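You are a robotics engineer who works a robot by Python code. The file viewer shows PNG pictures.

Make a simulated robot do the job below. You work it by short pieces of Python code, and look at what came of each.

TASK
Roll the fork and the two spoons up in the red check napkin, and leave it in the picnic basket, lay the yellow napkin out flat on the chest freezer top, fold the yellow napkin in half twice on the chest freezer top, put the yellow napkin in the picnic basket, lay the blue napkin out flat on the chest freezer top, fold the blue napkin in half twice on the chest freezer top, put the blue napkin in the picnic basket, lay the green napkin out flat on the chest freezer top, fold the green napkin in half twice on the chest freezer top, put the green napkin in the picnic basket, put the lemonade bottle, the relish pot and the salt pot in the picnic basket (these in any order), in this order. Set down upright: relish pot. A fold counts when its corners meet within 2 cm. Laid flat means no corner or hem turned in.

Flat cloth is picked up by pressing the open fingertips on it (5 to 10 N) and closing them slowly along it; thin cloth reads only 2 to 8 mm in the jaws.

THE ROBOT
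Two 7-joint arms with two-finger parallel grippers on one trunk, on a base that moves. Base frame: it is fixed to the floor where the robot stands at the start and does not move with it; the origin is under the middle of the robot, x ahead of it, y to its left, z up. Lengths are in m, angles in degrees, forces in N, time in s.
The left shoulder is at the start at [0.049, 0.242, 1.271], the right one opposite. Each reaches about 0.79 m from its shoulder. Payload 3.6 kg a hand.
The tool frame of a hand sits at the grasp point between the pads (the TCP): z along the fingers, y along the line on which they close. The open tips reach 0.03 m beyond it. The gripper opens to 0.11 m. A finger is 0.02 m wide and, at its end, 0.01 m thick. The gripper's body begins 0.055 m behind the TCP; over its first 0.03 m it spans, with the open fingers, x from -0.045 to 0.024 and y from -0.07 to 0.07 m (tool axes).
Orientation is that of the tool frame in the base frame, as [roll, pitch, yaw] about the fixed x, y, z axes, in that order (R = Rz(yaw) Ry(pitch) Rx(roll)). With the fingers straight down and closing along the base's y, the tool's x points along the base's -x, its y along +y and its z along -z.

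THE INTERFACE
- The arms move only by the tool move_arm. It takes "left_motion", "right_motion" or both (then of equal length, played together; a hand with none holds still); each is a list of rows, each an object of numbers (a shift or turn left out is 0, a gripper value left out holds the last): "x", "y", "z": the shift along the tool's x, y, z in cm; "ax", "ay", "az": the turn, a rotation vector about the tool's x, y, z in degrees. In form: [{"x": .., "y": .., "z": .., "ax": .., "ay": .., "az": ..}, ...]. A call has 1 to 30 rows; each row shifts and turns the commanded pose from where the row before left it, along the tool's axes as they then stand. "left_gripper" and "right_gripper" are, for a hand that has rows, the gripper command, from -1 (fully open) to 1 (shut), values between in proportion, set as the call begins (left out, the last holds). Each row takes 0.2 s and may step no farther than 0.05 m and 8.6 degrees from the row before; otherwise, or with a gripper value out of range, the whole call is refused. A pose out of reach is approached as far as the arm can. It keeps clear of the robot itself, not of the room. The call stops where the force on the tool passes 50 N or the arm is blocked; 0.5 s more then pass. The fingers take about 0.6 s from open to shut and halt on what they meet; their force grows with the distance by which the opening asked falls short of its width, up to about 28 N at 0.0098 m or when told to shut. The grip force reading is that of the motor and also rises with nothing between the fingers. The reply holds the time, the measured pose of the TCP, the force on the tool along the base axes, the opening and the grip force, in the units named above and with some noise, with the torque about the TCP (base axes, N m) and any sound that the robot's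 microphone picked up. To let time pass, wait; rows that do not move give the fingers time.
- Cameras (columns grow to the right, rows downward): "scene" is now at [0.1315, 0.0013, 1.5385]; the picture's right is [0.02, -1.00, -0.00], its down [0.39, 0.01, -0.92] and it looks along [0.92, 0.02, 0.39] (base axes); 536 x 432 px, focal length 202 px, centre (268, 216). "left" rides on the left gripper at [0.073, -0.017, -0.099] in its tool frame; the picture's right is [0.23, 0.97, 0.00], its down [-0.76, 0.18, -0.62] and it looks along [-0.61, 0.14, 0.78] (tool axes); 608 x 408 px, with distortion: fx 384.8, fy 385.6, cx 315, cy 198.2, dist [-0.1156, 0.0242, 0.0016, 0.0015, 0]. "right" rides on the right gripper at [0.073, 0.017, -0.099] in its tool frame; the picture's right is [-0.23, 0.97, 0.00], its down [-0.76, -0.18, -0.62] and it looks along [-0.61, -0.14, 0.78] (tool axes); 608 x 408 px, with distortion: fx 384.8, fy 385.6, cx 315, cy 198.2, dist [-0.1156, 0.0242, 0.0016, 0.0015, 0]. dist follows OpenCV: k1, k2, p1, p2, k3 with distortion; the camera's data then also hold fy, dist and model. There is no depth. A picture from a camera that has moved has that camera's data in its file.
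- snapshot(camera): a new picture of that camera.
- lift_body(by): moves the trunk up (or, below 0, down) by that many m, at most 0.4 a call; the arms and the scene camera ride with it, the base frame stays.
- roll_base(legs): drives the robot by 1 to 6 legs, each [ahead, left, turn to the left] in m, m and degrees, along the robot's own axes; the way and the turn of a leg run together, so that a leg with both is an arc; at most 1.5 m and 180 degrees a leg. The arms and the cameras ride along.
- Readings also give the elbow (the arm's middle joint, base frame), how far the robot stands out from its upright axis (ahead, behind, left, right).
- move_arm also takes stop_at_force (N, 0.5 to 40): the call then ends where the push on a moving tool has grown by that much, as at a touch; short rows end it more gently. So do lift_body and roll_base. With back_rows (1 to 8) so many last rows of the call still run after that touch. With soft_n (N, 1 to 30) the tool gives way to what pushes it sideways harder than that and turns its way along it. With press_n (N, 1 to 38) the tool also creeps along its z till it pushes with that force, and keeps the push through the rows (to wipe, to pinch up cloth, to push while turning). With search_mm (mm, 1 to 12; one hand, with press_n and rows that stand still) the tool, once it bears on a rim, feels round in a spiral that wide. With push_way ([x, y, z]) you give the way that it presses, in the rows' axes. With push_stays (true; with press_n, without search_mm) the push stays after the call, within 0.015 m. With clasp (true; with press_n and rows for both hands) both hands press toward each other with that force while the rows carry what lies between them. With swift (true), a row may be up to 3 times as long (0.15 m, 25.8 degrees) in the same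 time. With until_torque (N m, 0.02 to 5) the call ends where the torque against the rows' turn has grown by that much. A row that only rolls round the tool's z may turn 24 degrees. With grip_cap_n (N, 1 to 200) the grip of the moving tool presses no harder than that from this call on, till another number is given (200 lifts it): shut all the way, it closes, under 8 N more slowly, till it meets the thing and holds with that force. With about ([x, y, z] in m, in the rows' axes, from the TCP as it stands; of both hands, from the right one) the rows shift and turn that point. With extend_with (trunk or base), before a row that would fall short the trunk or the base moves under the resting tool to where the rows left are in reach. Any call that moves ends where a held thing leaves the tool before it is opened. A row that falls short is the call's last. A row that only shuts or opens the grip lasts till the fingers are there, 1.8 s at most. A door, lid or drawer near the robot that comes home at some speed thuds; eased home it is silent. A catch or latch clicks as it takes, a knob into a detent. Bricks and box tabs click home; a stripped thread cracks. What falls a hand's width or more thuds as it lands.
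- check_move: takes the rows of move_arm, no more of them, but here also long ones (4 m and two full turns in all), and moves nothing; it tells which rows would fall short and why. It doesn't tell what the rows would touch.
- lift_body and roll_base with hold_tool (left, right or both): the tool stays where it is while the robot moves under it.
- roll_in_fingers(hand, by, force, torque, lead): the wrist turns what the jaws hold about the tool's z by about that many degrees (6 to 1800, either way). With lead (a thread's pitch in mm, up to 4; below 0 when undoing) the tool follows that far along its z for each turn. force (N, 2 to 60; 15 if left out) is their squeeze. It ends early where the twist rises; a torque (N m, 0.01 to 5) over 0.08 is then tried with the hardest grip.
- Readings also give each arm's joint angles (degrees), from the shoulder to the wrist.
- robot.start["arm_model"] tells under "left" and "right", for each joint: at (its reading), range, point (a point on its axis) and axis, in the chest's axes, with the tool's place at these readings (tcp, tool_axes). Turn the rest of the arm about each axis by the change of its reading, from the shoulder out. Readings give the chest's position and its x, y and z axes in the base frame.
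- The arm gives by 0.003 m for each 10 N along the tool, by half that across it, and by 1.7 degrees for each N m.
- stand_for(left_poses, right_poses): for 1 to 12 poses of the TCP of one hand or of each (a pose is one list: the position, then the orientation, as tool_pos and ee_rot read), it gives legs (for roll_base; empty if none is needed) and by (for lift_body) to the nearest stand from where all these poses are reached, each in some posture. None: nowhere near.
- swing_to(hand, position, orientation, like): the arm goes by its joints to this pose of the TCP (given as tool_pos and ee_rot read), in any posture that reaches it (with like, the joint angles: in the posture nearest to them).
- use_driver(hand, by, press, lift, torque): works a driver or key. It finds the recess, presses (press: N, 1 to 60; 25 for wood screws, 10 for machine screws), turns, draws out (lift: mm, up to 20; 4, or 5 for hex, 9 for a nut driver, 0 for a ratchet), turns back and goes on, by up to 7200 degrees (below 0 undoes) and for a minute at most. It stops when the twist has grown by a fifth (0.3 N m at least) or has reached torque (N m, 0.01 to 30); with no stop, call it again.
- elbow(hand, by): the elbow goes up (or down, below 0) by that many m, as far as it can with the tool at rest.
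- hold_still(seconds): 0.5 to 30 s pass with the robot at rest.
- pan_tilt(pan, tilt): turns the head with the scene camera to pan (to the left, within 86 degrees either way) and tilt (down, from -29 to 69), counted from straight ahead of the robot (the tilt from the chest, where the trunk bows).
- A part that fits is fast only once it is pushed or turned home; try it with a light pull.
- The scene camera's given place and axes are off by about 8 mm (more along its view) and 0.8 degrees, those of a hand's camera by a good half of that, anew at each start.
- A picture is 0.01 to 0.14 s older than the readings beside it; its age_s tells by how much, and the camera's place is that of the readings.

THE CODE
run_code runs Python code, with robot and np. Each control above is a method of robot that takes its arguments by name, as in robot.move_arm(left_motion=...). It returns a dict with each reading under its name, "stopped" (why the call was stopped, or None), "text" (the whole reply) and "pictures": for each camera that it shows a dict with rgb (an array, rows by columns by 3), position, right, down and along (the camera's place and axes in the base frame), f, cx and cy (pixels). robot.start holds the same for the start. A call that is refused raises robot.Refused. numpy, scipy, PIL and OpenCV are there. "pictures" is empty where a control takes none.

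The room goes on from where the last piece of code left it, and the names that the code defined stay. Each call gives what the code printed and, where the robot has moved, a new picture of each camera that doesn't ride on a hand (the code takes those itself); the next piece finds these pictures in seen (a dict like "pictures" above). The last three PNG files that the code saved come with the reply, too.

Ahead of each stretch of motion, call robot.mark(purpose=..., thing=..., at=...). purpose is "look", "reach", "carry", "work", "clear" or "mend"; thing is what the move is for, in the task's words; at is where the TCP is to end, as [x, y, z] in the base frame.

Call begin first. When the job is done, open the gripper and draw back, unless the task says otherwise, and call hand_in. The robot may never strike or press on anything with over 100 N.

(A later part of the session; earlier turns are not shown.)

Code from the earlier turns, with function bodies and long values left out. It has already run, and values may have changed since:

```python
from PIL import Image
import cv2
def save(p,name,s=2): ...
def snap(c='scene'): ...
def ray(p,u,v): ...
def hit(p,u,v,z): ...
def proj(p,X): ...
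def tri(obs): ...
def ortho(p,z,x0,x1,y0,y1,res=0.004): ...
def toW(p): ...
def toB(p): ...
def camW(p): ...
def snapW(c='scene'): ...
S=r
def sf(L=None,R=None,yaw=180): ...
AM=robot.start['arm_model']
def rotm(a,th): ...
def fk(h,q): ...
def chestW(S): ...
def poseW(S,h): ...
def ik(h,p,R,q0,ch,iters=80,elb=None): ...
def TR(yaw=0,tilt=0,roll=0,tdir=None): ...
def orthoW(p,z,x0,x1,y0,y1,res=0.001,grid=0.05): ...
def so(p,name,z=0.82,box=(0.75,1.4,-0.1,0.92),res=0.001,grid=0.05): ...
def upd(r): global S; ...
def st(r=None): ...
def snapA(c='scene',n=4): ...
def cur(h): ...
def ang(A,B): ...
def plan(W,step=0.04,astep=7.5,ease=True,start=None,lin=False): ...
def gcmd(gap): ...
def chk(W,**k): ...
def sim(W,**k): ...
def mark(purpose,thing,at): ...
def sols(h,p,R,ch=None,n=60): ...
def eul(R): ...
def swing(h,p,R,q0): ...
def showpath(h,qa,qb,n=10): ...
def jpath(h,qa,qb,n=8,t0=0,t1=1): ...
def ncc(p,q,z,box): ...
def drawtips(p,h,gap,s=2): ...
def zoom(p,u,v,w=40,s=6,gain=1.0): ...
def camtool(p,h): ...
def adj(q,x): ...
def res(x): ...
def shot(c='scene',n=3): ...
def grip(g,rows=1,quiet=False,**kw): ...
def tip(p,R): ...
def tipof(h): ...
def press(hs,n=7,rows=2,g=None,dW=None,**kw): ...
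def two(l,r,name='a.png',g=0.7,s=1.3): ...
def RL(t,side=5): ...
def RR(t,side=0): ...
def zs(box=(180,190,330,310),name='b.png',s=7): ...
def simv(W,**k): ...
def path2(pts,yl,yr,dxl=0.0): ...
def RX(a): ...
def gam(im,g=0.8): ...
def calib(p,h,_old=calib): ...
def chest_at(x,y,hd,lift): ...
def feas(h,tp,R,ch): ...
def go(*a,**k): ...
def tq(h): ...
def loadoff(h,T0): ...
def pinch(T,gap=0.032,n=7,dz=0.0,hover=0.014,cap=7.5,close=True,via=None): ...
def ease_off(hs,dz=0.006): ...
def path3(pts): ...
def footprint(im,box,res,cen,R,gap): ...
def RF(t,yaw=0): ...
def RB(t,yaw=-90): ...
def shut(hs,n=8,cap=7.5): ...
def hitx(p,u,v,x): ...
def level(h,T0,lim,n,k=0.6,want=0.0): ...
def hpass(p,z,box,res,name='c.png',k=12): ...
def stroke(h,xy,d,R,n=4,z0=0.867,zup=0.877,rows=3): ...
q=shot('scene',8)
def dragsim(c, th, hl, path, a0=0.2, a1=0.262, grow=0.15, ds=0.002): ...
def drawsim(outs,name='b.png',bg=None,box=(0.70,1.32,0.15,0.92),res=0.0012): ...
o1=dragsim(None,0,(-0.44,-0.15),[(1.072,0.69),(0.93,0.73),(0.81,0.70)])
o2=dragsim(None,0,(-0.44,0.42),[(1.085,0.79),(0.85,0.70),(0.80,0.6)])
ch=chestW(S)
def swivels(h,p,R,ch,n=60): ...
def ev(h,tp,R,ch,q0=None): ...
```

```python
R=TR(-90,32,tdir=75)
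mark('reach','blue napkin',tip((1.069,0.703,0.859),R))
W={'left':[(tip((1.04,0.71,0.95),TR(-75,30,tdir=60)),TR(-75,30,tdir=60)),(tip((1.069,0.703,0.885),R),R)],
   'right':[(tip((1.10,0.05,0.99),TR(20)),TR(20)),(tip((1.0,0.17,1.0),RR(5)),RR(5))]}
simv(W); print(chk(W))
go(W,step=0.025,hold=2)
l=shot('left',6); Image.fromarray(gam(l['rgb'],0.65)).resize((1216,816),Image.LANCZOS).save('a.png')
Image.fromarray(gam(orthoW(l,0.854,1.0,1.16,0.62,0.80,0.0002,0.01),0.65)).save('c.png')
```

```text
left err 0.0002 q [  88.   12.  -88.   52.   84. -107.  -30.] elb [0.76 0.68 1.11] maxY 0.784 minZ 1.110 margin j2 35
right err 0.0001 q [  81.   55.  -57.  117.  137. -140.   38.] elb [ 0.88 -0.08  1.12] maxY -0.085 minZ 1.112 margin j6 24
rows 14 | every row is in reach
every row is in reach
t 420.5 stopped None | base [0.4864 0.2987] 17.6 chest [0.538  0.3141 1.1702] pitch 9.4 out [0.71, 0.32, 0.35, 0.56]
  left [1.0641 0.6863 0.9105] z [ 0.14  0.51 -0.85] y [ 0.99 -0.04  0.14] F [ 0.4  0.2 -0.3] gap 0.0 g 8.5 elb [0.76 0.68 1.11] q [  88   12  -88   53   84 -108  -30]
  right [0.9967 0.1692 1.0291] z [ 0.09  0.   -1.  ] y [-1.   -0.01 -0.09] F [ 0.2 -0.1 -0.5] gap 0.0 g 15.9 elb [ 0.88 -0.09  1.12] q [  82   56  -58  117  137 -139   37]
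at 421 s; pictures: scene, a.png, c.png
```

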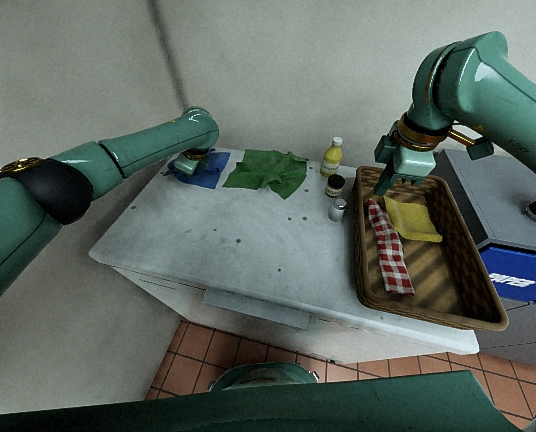

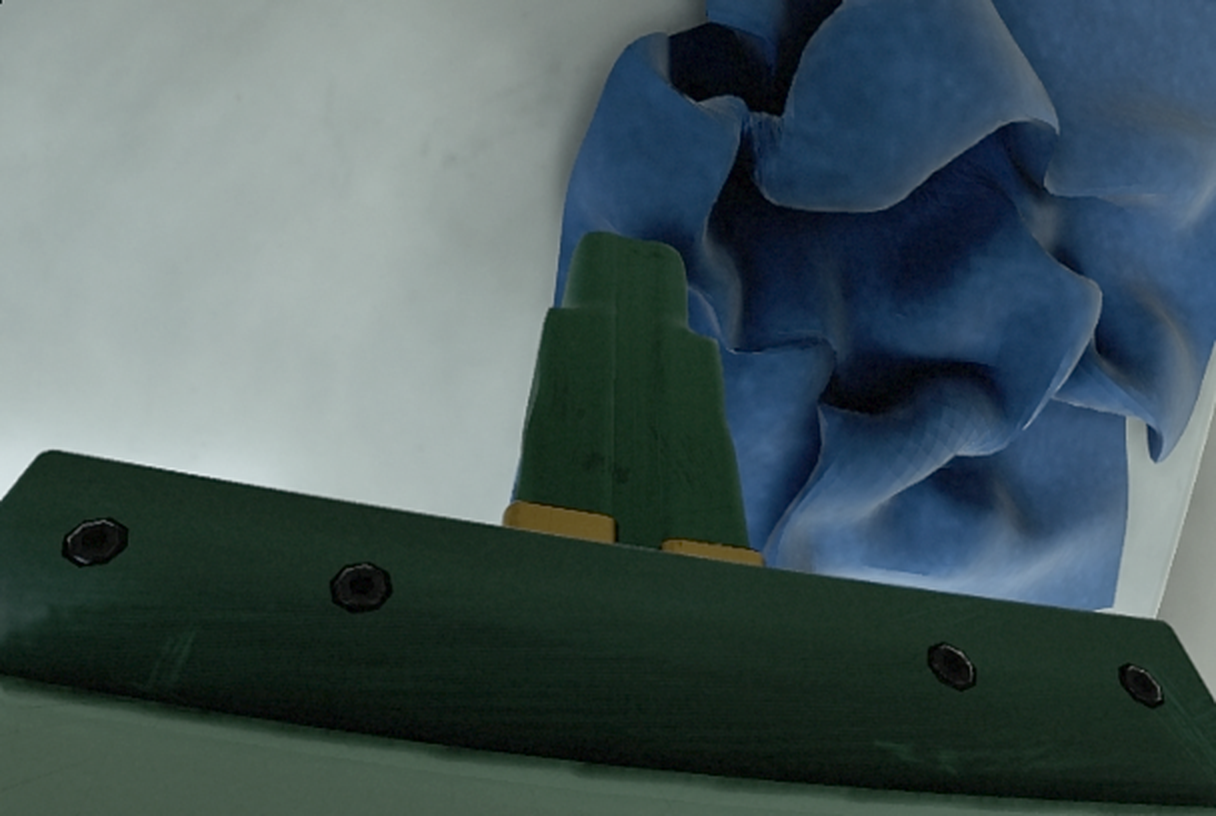

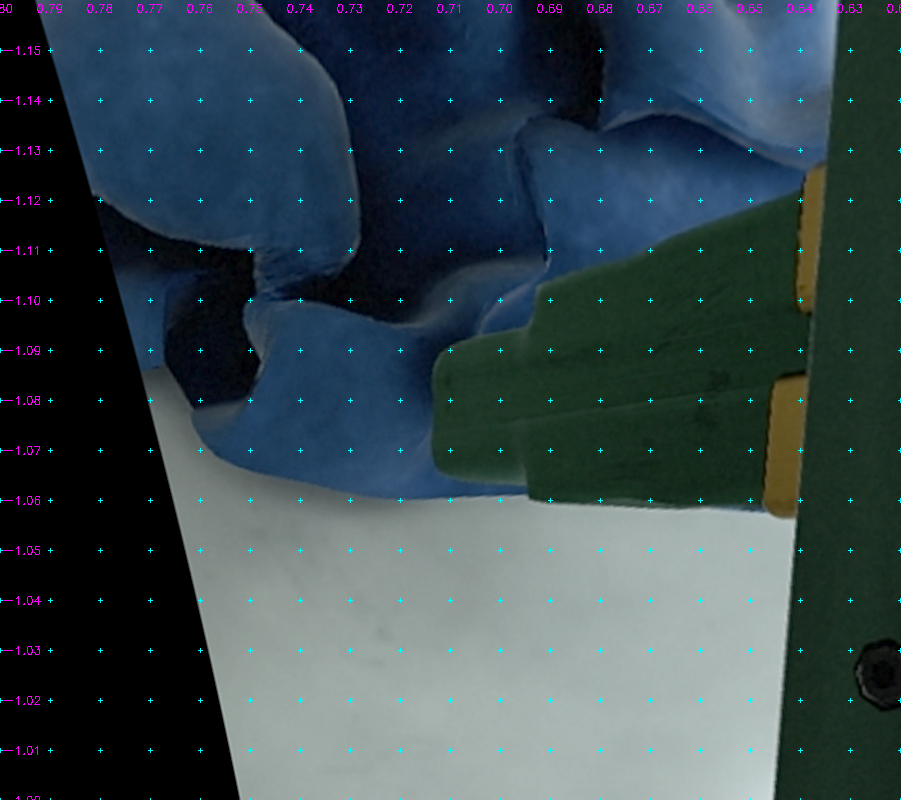

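```python
def down(h): return list(map(float,cur(h)[1].T@np.array([0,0,-1.])))
def drag(h,pts,n=5,step=0.012,**kw):
    z=tipof(h)[2]
    W={h:[(tip((x,y,z+dz),R),R) for x,y,dz,R in pts]}
    rows,poses=plan(W,step=step)
    upd(robot.move_arm(**{h+'_motion':rows[h]},press_n=n,push_way=down(h),**kw))
    print('drag',tipof(h),toW(S[h+'_contact_force']).round(1),S['stopped'],'elb',toW(S[h+'_elbow']).round(3) if h+'_elbow' in S else '',S['time'])
R=TR(-102,32,tdir=78)
go({'left':[(tip((1.074,0.702,0.863),R),R)]},step=0.015,hold=1,quiet=True)
press(['left'],5,rows=4,push_way=down('left'))
print([k for k in S.keys()])
```

```text
press [('left', array([1.0746, 0.7024, 0.8622]), array([0.7, 0.7, 5.4]), 0.0, 8.6)] None 422.5
['stopped', 'text', 'time', 'left_tool_pos', 'left_ee_rot', 'left_contact_force', 'left_mean force', 'left_torque', 'left_finger_gap', 'left_grip_force', 'left_joint angles', 'left_elbow', 'right_tool_pos', 'right_ee_rot', 'right_contact_force', 'right_mean force', 'right_torque', 'right_finger_gap', 'right_grip_force', 'right_joint angles', 'right_elbow', "left joints allow a turn about the tool's z of", 'trunk travel left (down, up)', 'robot x, y, heading', 'stands out', 'chest position', 'chest axes', 'head pan, tilt', 'stops so far', 'pictures']
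at 423 s; pictures: scene
```

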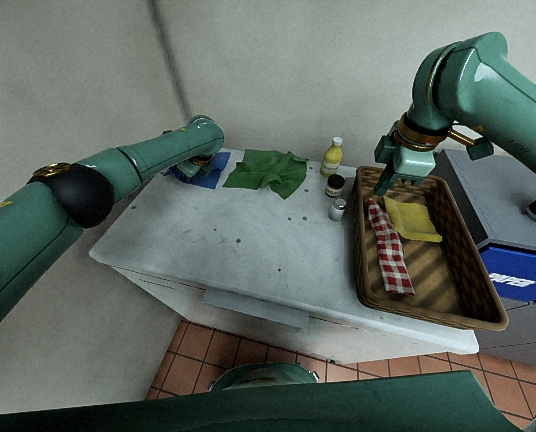

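```python
mark('work','blue napkin',tip((0.81,0.71,0.862),TR(-85,38,tdir=95)))
drag('left',[(1.02,0.722,0,TR(-99,33,tdir=81)),(0.95,0.735,0,TR(-94,35,tdir=86))],n=5,step=0.015)
l=shot('left',4); Image.fromarray(gam(l['rgb'],0.65)).resize((1216,816),Image.LANCZOS).save('a.png')
q=zs((120,120,320,280),'b.png',5)
```

```text
drag [0.9502 0.7346 0.8601] [ 1.2 -0.3  4.6] None elb [0.703 0.764 1.098] 425.0
at 425 s; pictures: scene, a.png, b.png
```

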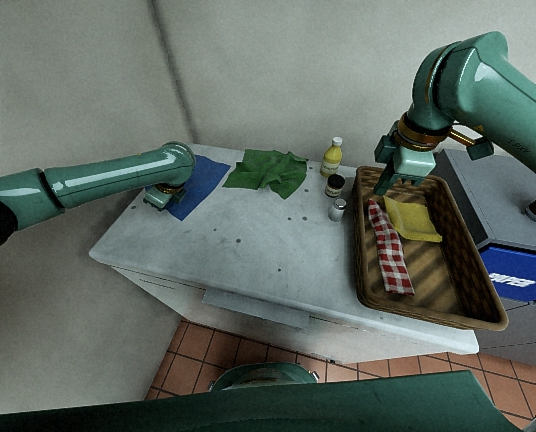

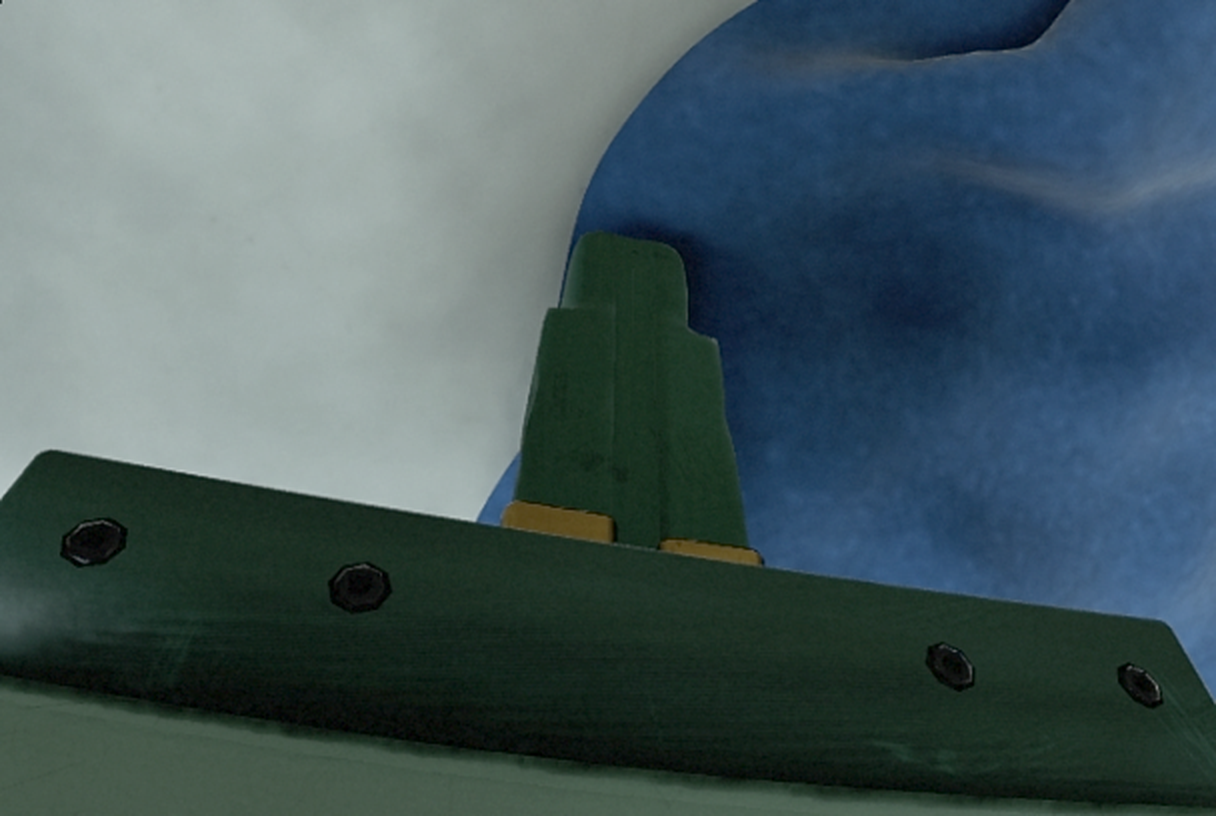

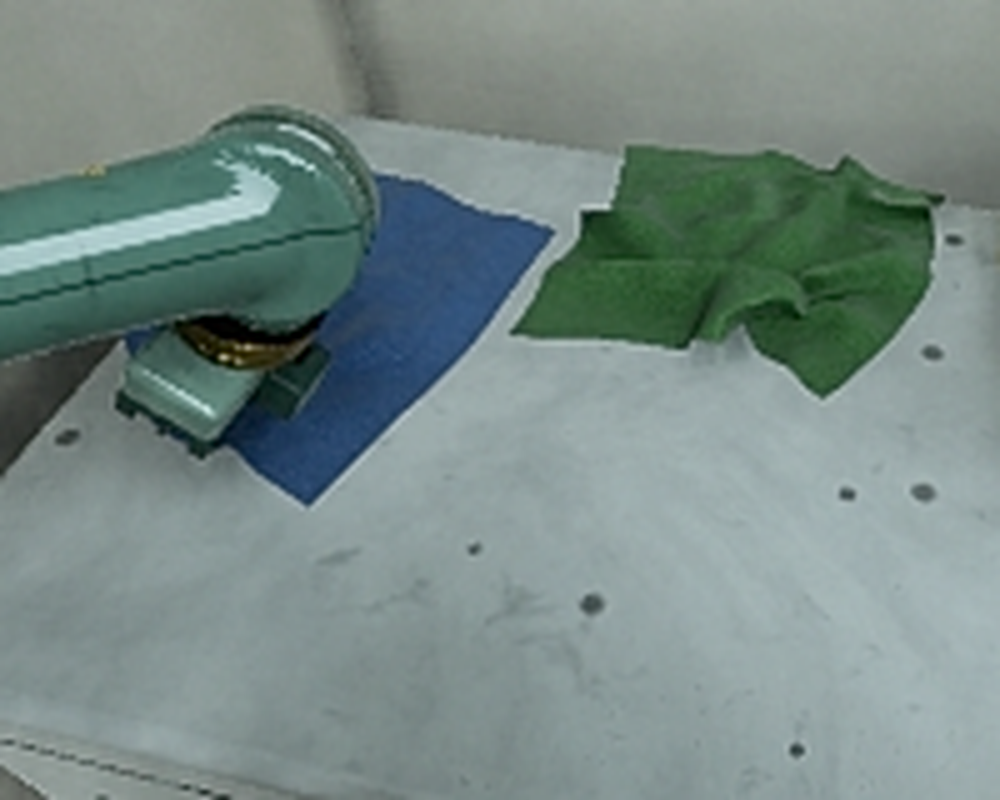

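```python
pts=[(0.88,0.738,0,TR(-88,38,tdir=95)),(0.825,0.725,0,TR(-85,40,tdir=102))]
simv({'left':[(tip((x,y,0.86),R_),R_) for x,y,dz,R_ in pts]})
drag('left',pts,n=5,step=0.015)
l=shot('left',4); Image.fromarray(gam(l['rgb'],0.65)).resize((1216,816),Image.LANCZOS).save('a.png')
q=shot('scene',6); Image.fromarray(gam(orthoW(q,0.853,0.72,1.2,0.3,0.92,0.0006,0.05),0.75)).save('b.png')
```

```text
left err 0.0 q [  92.   39. -107.  109.  116. -139.   24.] elb [0.68 0.79 1.13] maxY 0.793 minZ 1.100 margin j6 25
drag [0.8252 0.7254 0.8602] [1.2 0.6 3.6] None elb [0.678 0.794 1.131] 427.4
at 427 s; pictures: scene, a.png, b.png
```

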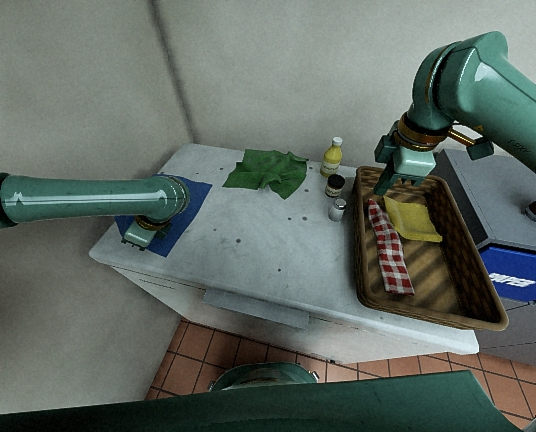

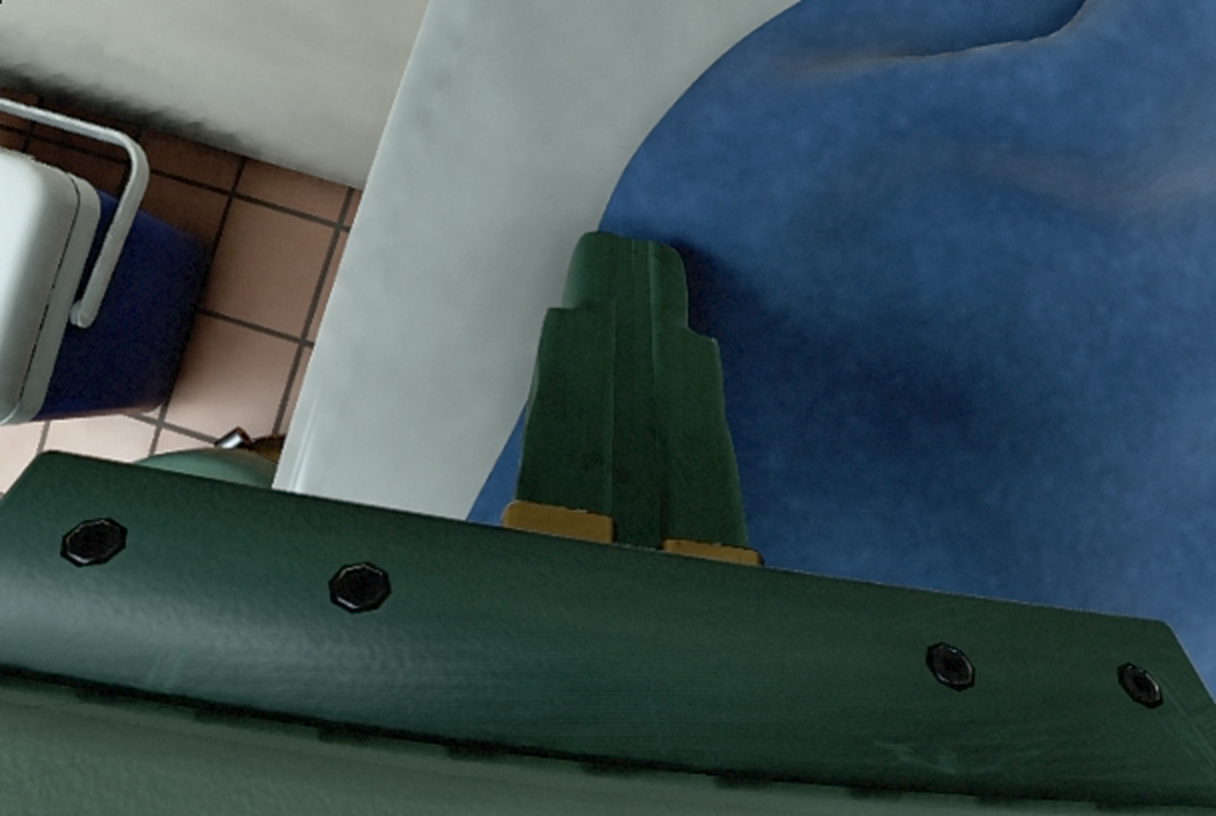

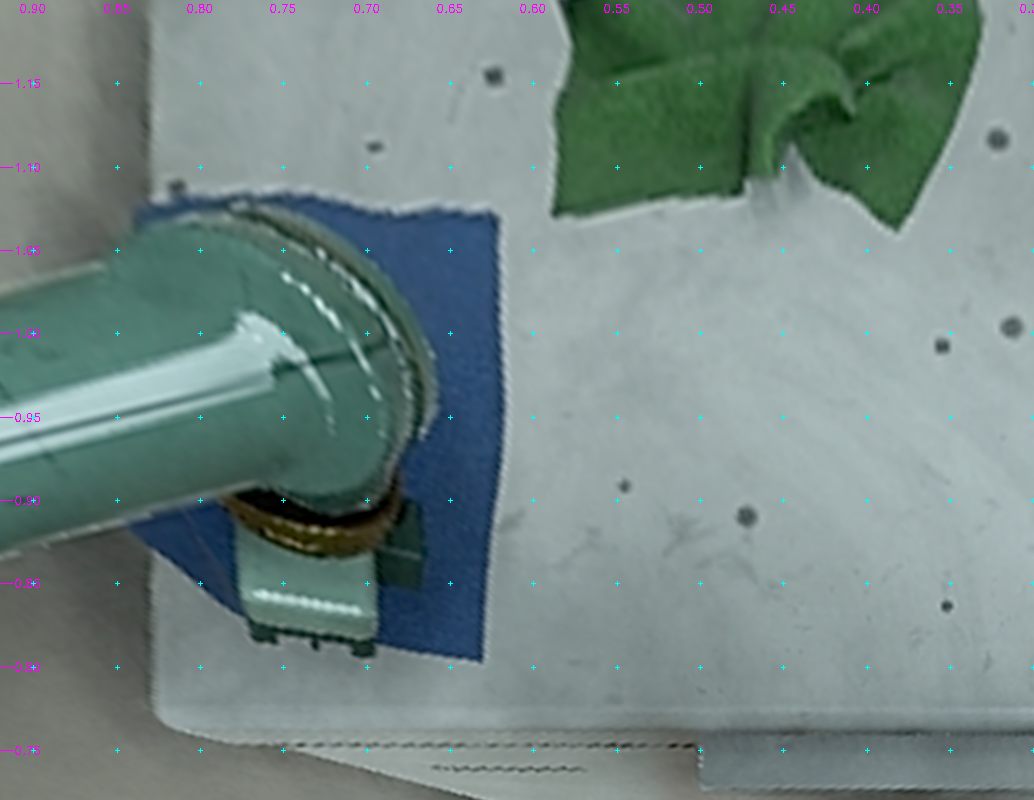

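```python
pts=[(0.802,0.715,0,TR(-85,41,tdir=108))]
simv({'left':[(tip((x,y,0.86),R_),R_) for x,y,dz,R_ in pts]})
drag('left',pts,n=5,step=0.012)
p,Rc=cur('left')
R=TR(-90,12,tdir=90)
W={'left':[(p+[0.003,-0.003,0.025],Rc),(tip((0.87,0.66,0.90),TR(-88,30,tdir=100)),TR(-88,30,tdir=100)),(tip((0.915,0.628,0.885),R),R)]}
simv(W)
R=TR(-90,20,tdir=90)
W={'left':[(p+[0.003,-0.003,0.025],Rc),(tip((0.87,0.66,0.90),TR(-88,33,tdir=100)),TR(-88,33,tdir=100)),(tip((0.915,0.634,0.885),R),R)]}
simv(W)
```

```text
left err 0.0 q [  95.   37. -112.  110.  122. -139.   27.] elb [0.68 0.79 1.14] maxY 0.789 minZ 1.138 margin j6 25
drag [0.8018 0.7149 0.8607] [1.2 0.3 4.1] None elb [0.686 0.789 1.141] 428.6
left err 0.0 q [  85.   33.  -83.   98.  113. -123.   -1.] elb [0.7  0.77 1.1 ] maxY 0.789 minZ 1.103 margin j6 25
left err 0.0 q [  88.   30.  -88.   98.  113. -128.    5.] elb [0.71 0.76 1.11] maxY 0.789 minZ 1.111 margin j6 25
at 429 s; pictures: scene
```

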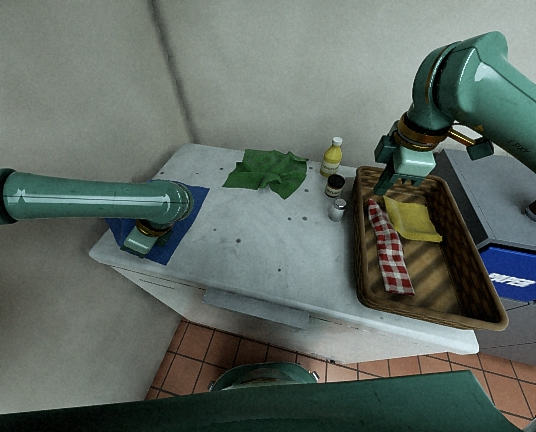

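```python
R=TR(-90,6,tdir=90)
mark('reach','blue napkin',tip((0.915,0.628,0.858),R))
W={'left':[(p+[0.003,-0.003,0.025],Rc),(tip((0.87,0.66,0.90),TR(-88,28,tdir=100)),TR(-88,28,tdir=100)),(tip((0.915,0.628,0.885),R),R)]}
simv(W)
go(W,step=0.025,hold=2)
l=shot('left',4); Image.fromarray(gam(l['rgb'],0.65)).resize((1216,816),Image.LANCZOS).save('a.png')
Image.fromarray(gam(orthoW(l,0.855,0.76,1.08,0.50,0.72,0.0004,0.02),0.65)).save('c.png')
q=shot('scene',6); Image.fromarray(gam(orthoW(q,0.853,0.72,1.2,0.3,0.92,0.0006,0.05),0.75)).save('b.png')
```

```text
left err 0.0 q [  83.   36.  -79.   98.  113. -120.   -7.] elb [0.68 0.78 1.1 ] maxY 0.789 minZ 1.096 margin j6 25
t 430.9 stopped None | base [0.4864 0.2987] 17.6 chest [0.5382 0.3143 1.1697] pitch 9.4 out [0.57, 0.32, 0.47, 0.56]
  left [0.9151 0.6257 0.9132] z [-0.    0.1  -0.99] y [ 1.  0. -0.] F [ 0.2 -0.1 -0.5] gap 0.0 g 8.3 elb [0.68 0.78 1.1 ] q [  84   36  -80   98  113 -118   -7]
  right [0.9967 0.1691 1.0291] z [ 0.09  0.   -1.  ] y [-1.   -0.   -0.09] F [-0.2 -0.  -0.3] gap 0.0 g 15.6 elb [ 0.88 -0.09  1.12] q [  82   56  -58  117  137 -139   37]
at 431 s; pictures: scene, a.png, c.png, b.png
```

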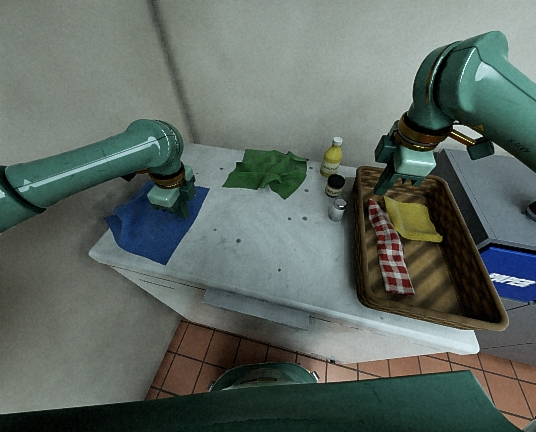

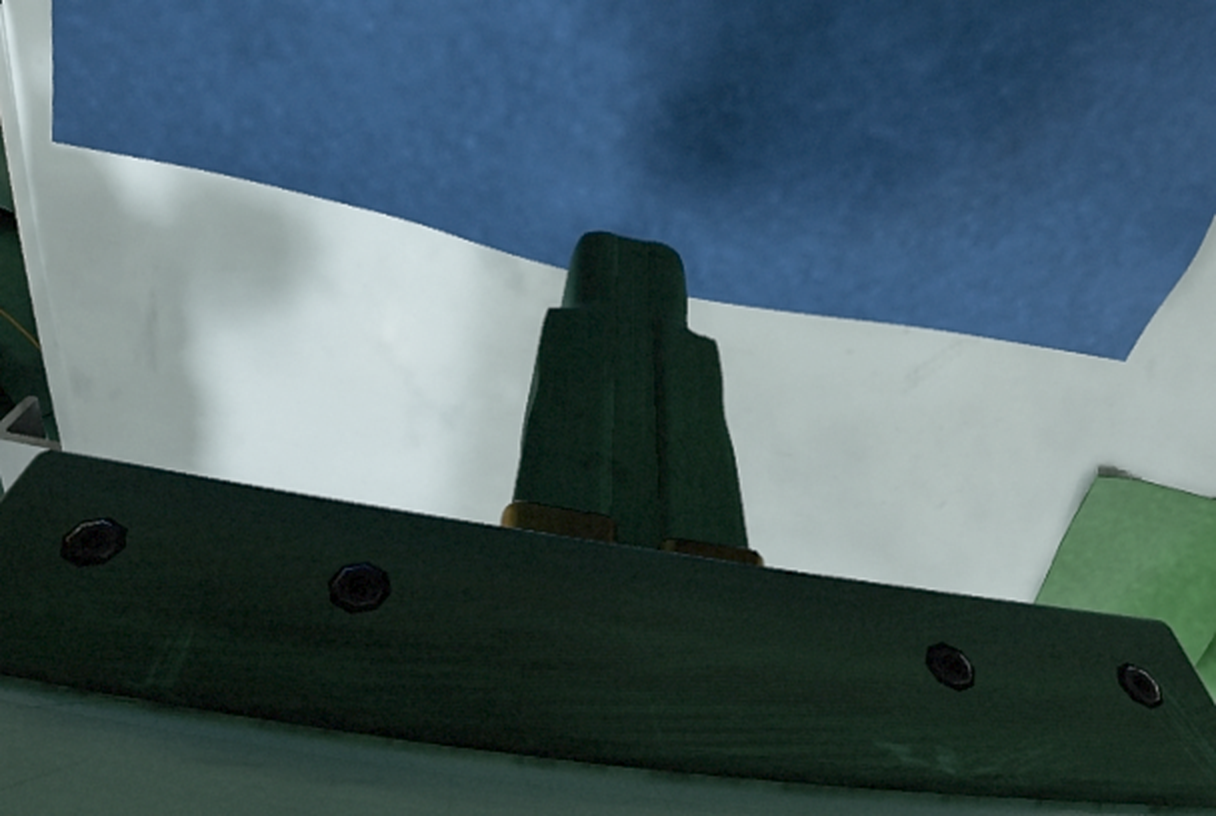

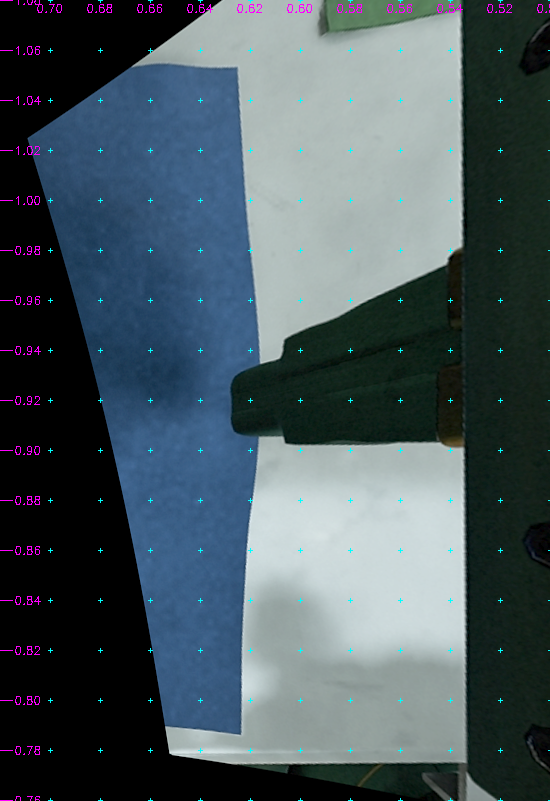

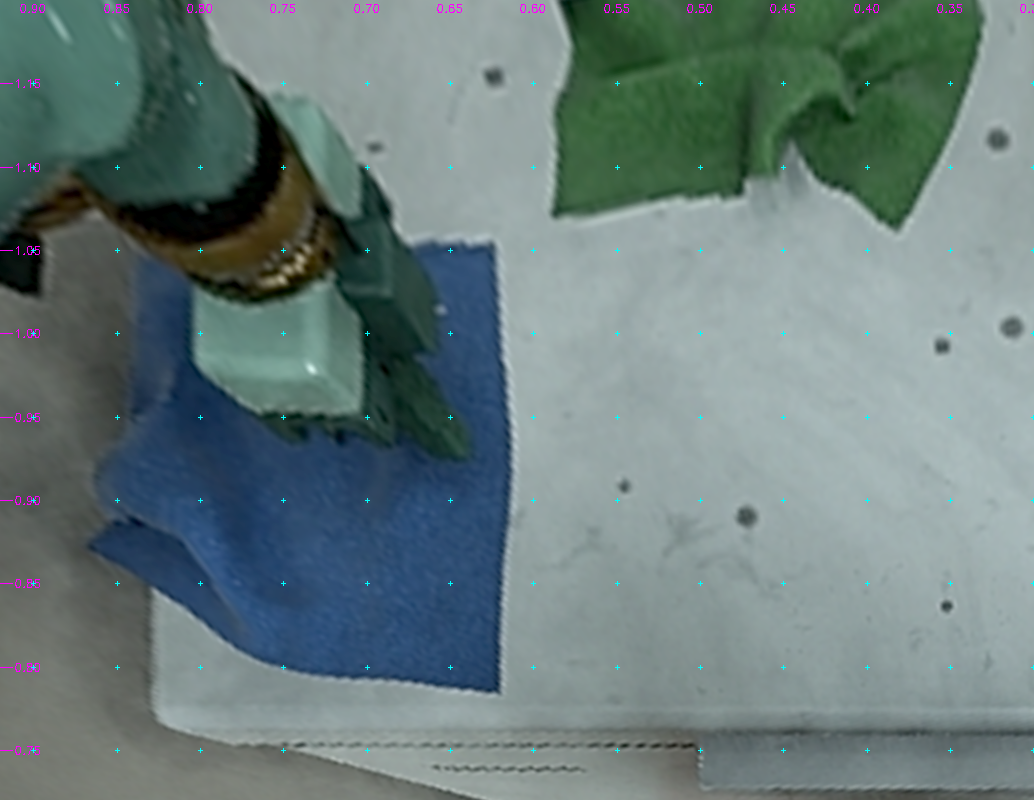

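```python
R=TR(-90,6,tdir=90)
go({'left':[(tip((0.92,0.636,0.860),R),R)]},step=0.015,hold=1,quiet=True)
press(['left'],5,rows=4,push_way=down('left'))
mark('work','blue napkin',tip((0.916,0.322,0.856),R))
pts=[(0.912,0.55,0,R),(0.913,0.45,0,R),(0.916,0.322,0,R)]
simv({'left':[(tip((x,y,0.856),R_),R_) for x,y,dz,R_ in pts]})
drag('left',pts,n=5,step=0.02)
l=shot('left',4); Image.fromarray(gam(l['rgb'],0.65)).resize((1216,816),Image.LANCZOS).save('a.png')
q=shot('scene',6); Image.fromarray(gam(orthoW(q,0.853,0.72,1.2,0.2,0.82,0.0006,0.05),0.75)).save('b.png')
```

```text
press [('left', array([0.9194, 0.6355, 0.8541]), array([0.5, 1.2, 6.4]), 0.0, 9.1)] None 432.9
left err 0.0 q [  84.  -10.  -89.   76.  111. -117.   18.] elb [0.79 0.56 1.09] maxY 0.771 minZ 1.080 margin j2 13
drag [0.9146 0.323  0.853 ] [0.1 1.4 6.4] None elb [0.788 0.559 1.089] 436.7
at 437 s; pictures: scene, a.png, b.png
```

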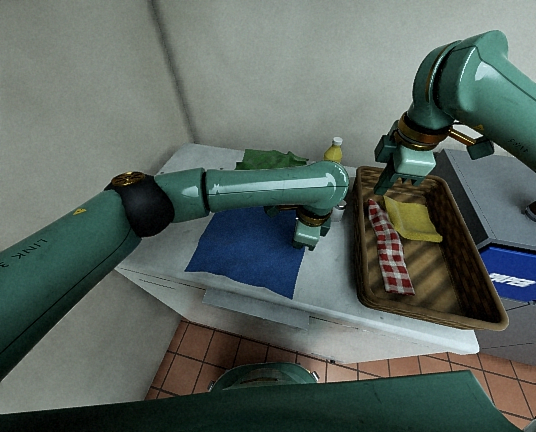

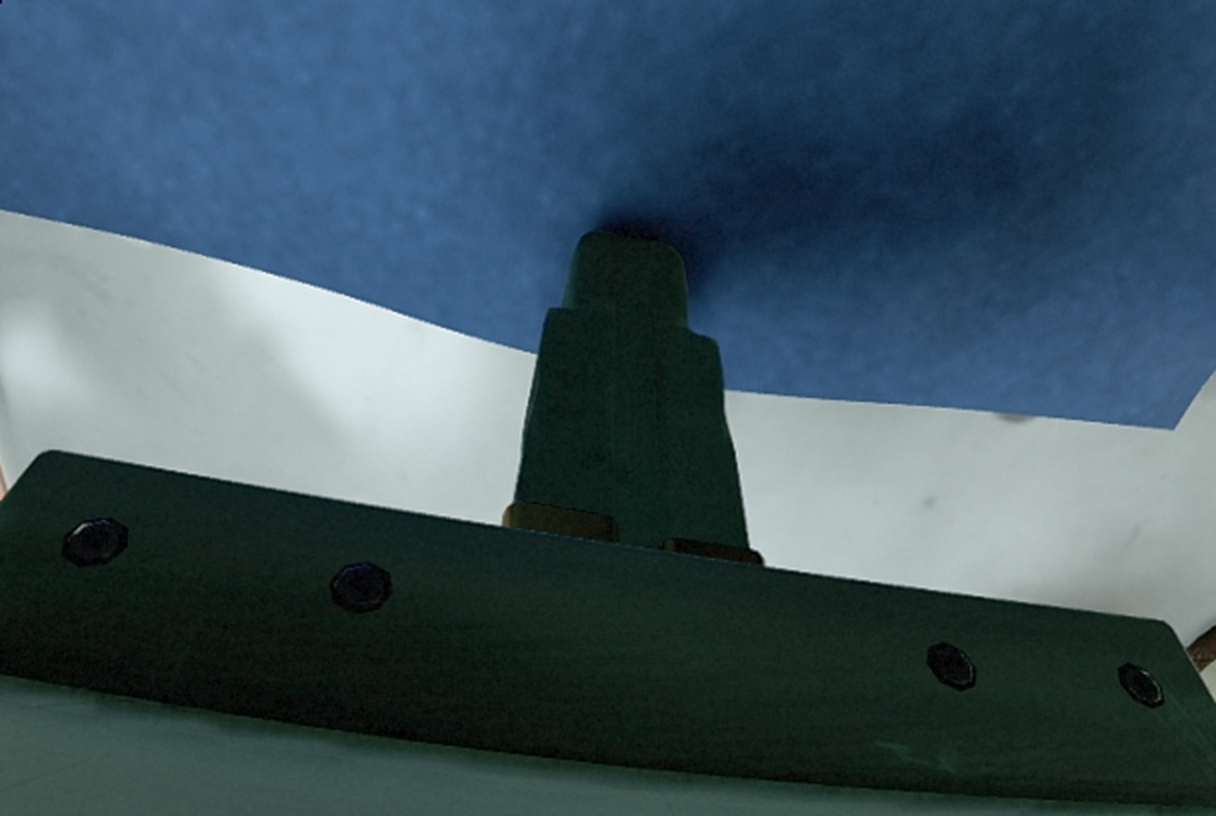

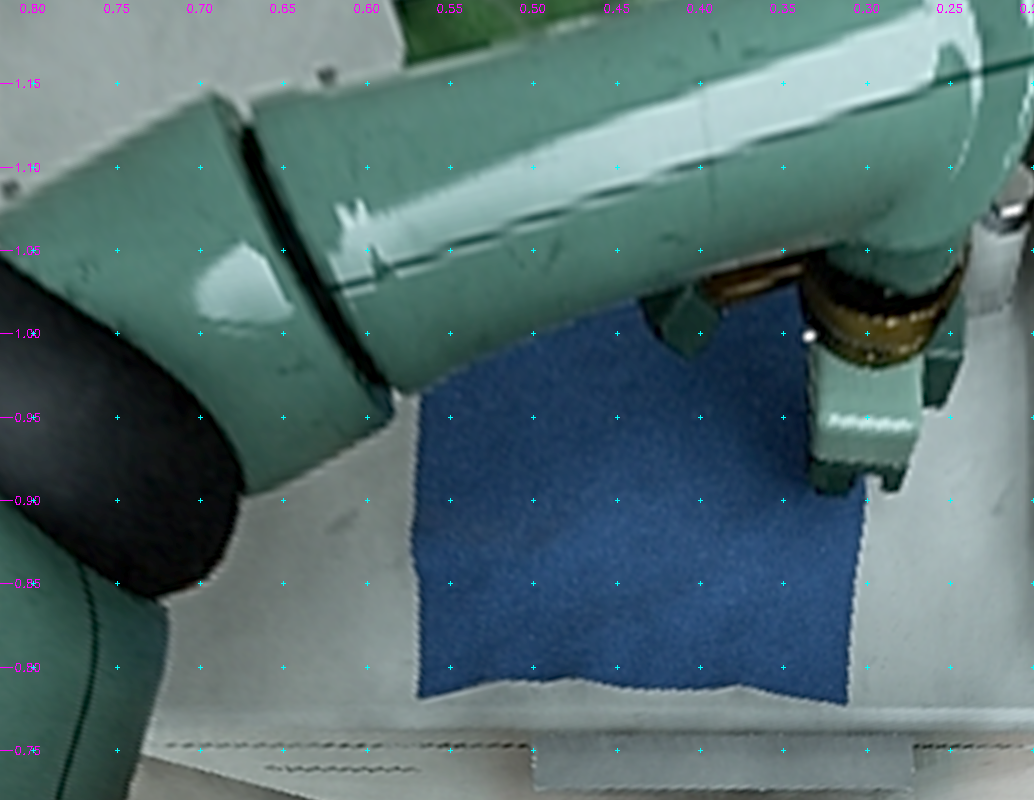

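```python
p,Rc=cur('left'); pr,Rr=cur('right')
mark('reach','blue napkin',tip((1.03,0.55,0.856),RL(0,0)))
W={'left':[(p+[0,0.003,0.035],Rc),(tip((0.98,0.47,0.92),RL(0,2)),RL(0,2)),(tip((1.028,0.548,0.90),RL(0,0)),RL(0,0))],
   'right':[(pr,Rr),(tip((1.015,0.24,0.97),RR(2)),RR(2)),(tip((1.028,0.33,0.90),RR(0)),RR(0))]}
simv(W); print(chk(W))
go(W,grip={'left':0.036,'right':0.036},step=0.025,hold=2)
upd(robot.hold_still(seconds=0.6))
l=shot('left',5); r=shot('right',5); two(l,r,'a.png',0.65)
q=shot('scene',6); Image.fromarray(gam(orthoW(q,0.853,0.72,1.2,0.2,0.72,0.0006,0.05),0.7)).save('b.png')
bl=(0.97,1.11,0.49,0.61); br=(0.97,1.11,0.27,0.39)
i1=footprint(gam(orthoW(l,0.855,*bl,0.0002,0.01),0.65),bl,0.0002,(1.028,0.548),RL(0,0),0.036)
i2=footprint(gam(orthoW(r,0.853,*br,0.0002,0.01),0.65),br,0.0002,(1.028,0.33),RR(0),0.036)
Image.fromarray(np.concatenate([i1,i2],1)).save('c.png')
```

```text
left err 0.0 q [  86.   10.  -74.   61.  111. -117.  -20.] elb [0.77 0.67 1.1 ] maxY 0.672 minZ 1.102 margin j2 13
right err 0.0001 q [  73.   24.  -60.   89.  116. -136.   33.] elb [0.92 0.07 1.05] maxY 0.072 minZ 1.049 margin j6 25
rows 9 | every row is in reach
every row is in reach
t 440.2 stopped None | base [0.4864 0.2987] 17.6 chest [0.5383 0.3144 1.1696] pitch 9.4 out [0.66, 0.32, 0.34, 0.42]
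  left [1.0282 0.5477 0.9275] z [-0.    0.01 -1.  ] y [ 1.  0. -0.] F [ 0.4  0.1 -0.1] gap 0.0359 g 0.2 elb [0.77 0.67 1.11] q [  87   10  -76   61  112 -116  -20]
  right [1.0287 0.3303 0.9296] z [-0.  0. -1.] y [-1.  0.  0.] F [ 0.2  0.4 -0.5] gap 0.0359 g 0.0 elb [0.92 0.07 1.05] q [  74   25  -61   89  116 -134   33]
at 441 s; pictures: scene, a.png, b.png, c.png
```

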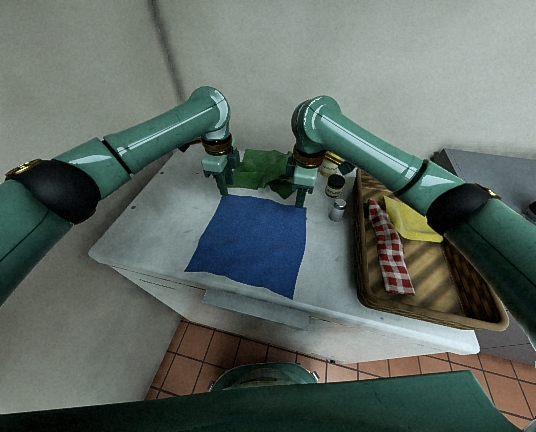

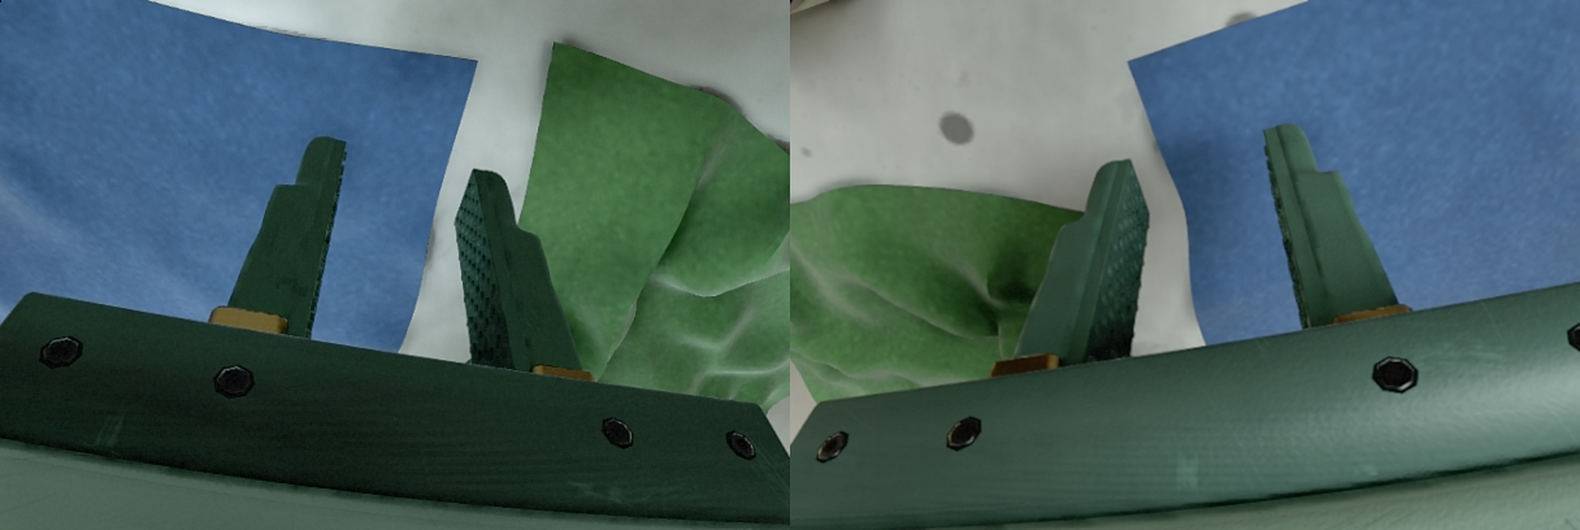

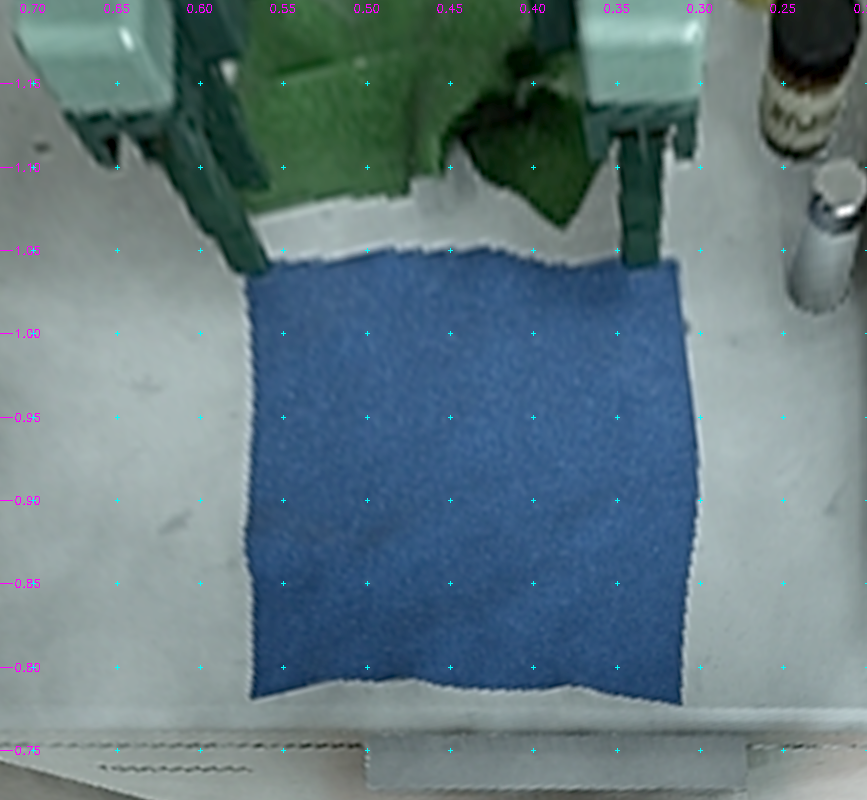

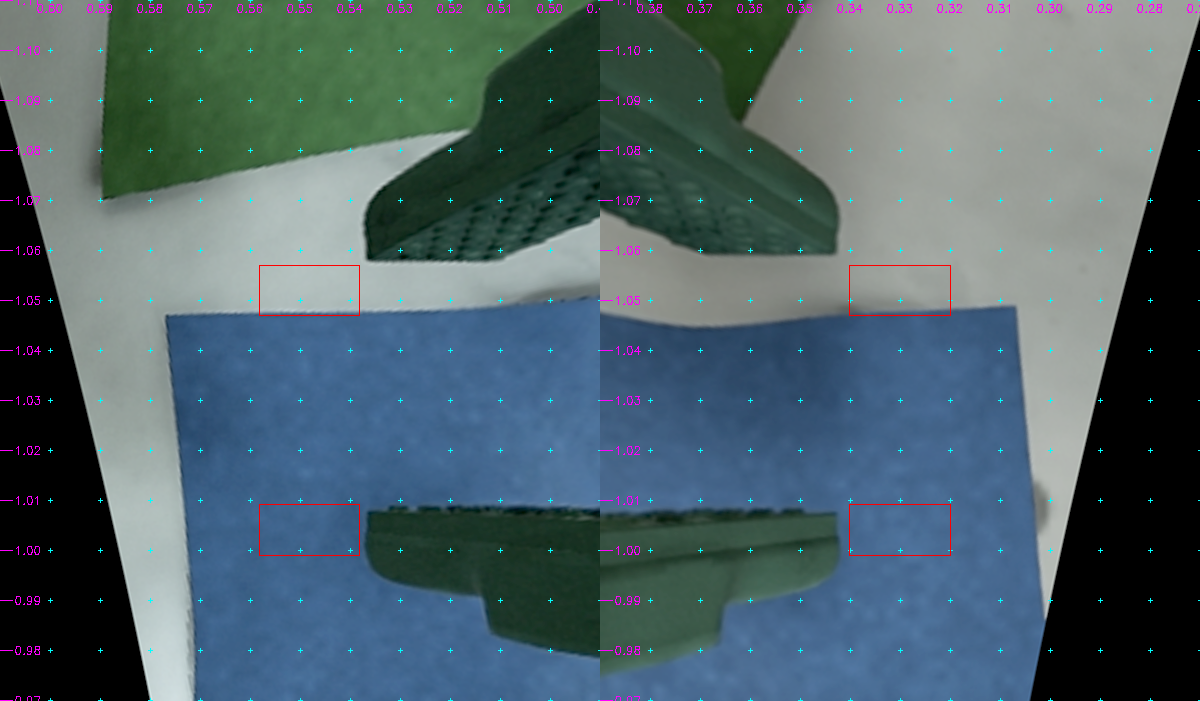

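```python
mark('work','blue napkin',tip((1.0315,0.557,0.856),RL(0,0)))
pinch({'left':((1.0315,0.557),RL(0,0)),'right':((1.0325,0.326),RR(0))},gap=0.036,n=8)
l=shot('left',4); r=shot('right',4); two(l,r,'a.png',0.65)
```

```text
press [('left', array([1.0312, 0.5565, 0.8549]), array([1.4, 0.9, 8.9]), 0.0357, 0.1), ('right', array([1.0324, 0.3259, 0.8509]), array([-0.4, -0.9,  9.8]), 0.0361, 0.1)] None 443.3
  load offset {'left': array([-0.0208, -9.1955]), 'right': array([  0.017 , -10.1989])}
  level {'left': np.float64(0.40700539444124156), 'right': np.float64(-0.3328218639163636)}
  load offset {'left': array([-0.0218, -7.2121]), 'right': array([ 0.0167, -8.0031])}
  level {'left': np.float64(0.42705583226959615), 'right': np.float64(-0.32741908548882115)}
  load offset {'left': array([-0.0219, -9.2099]), 'right': array([ 0.0189, -7.4106])}
  level {'left': np.float64(0.42942453540387787), 'right': np.float64(-0.370447285219894)}
press [('left', array([1.0308, 0.5557, 0.8549]), array([-0.7,  0.3,  8.1]), 0.0023, 9.2), ('right', array([1.0311, 0.3263, 0.851 ]), array([-0.8,  0.4,  8.4]), 0.0023, 9.1)] None 448.7
eased [('left', array([1.0313, 0.5574, 0.856 ]), 0.0021, 28.0), ('right', array([1.0318, 0.3264, 0.8522]), 0.0021, 27.9)]
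at 449 s; pictures: scene, a.png
```

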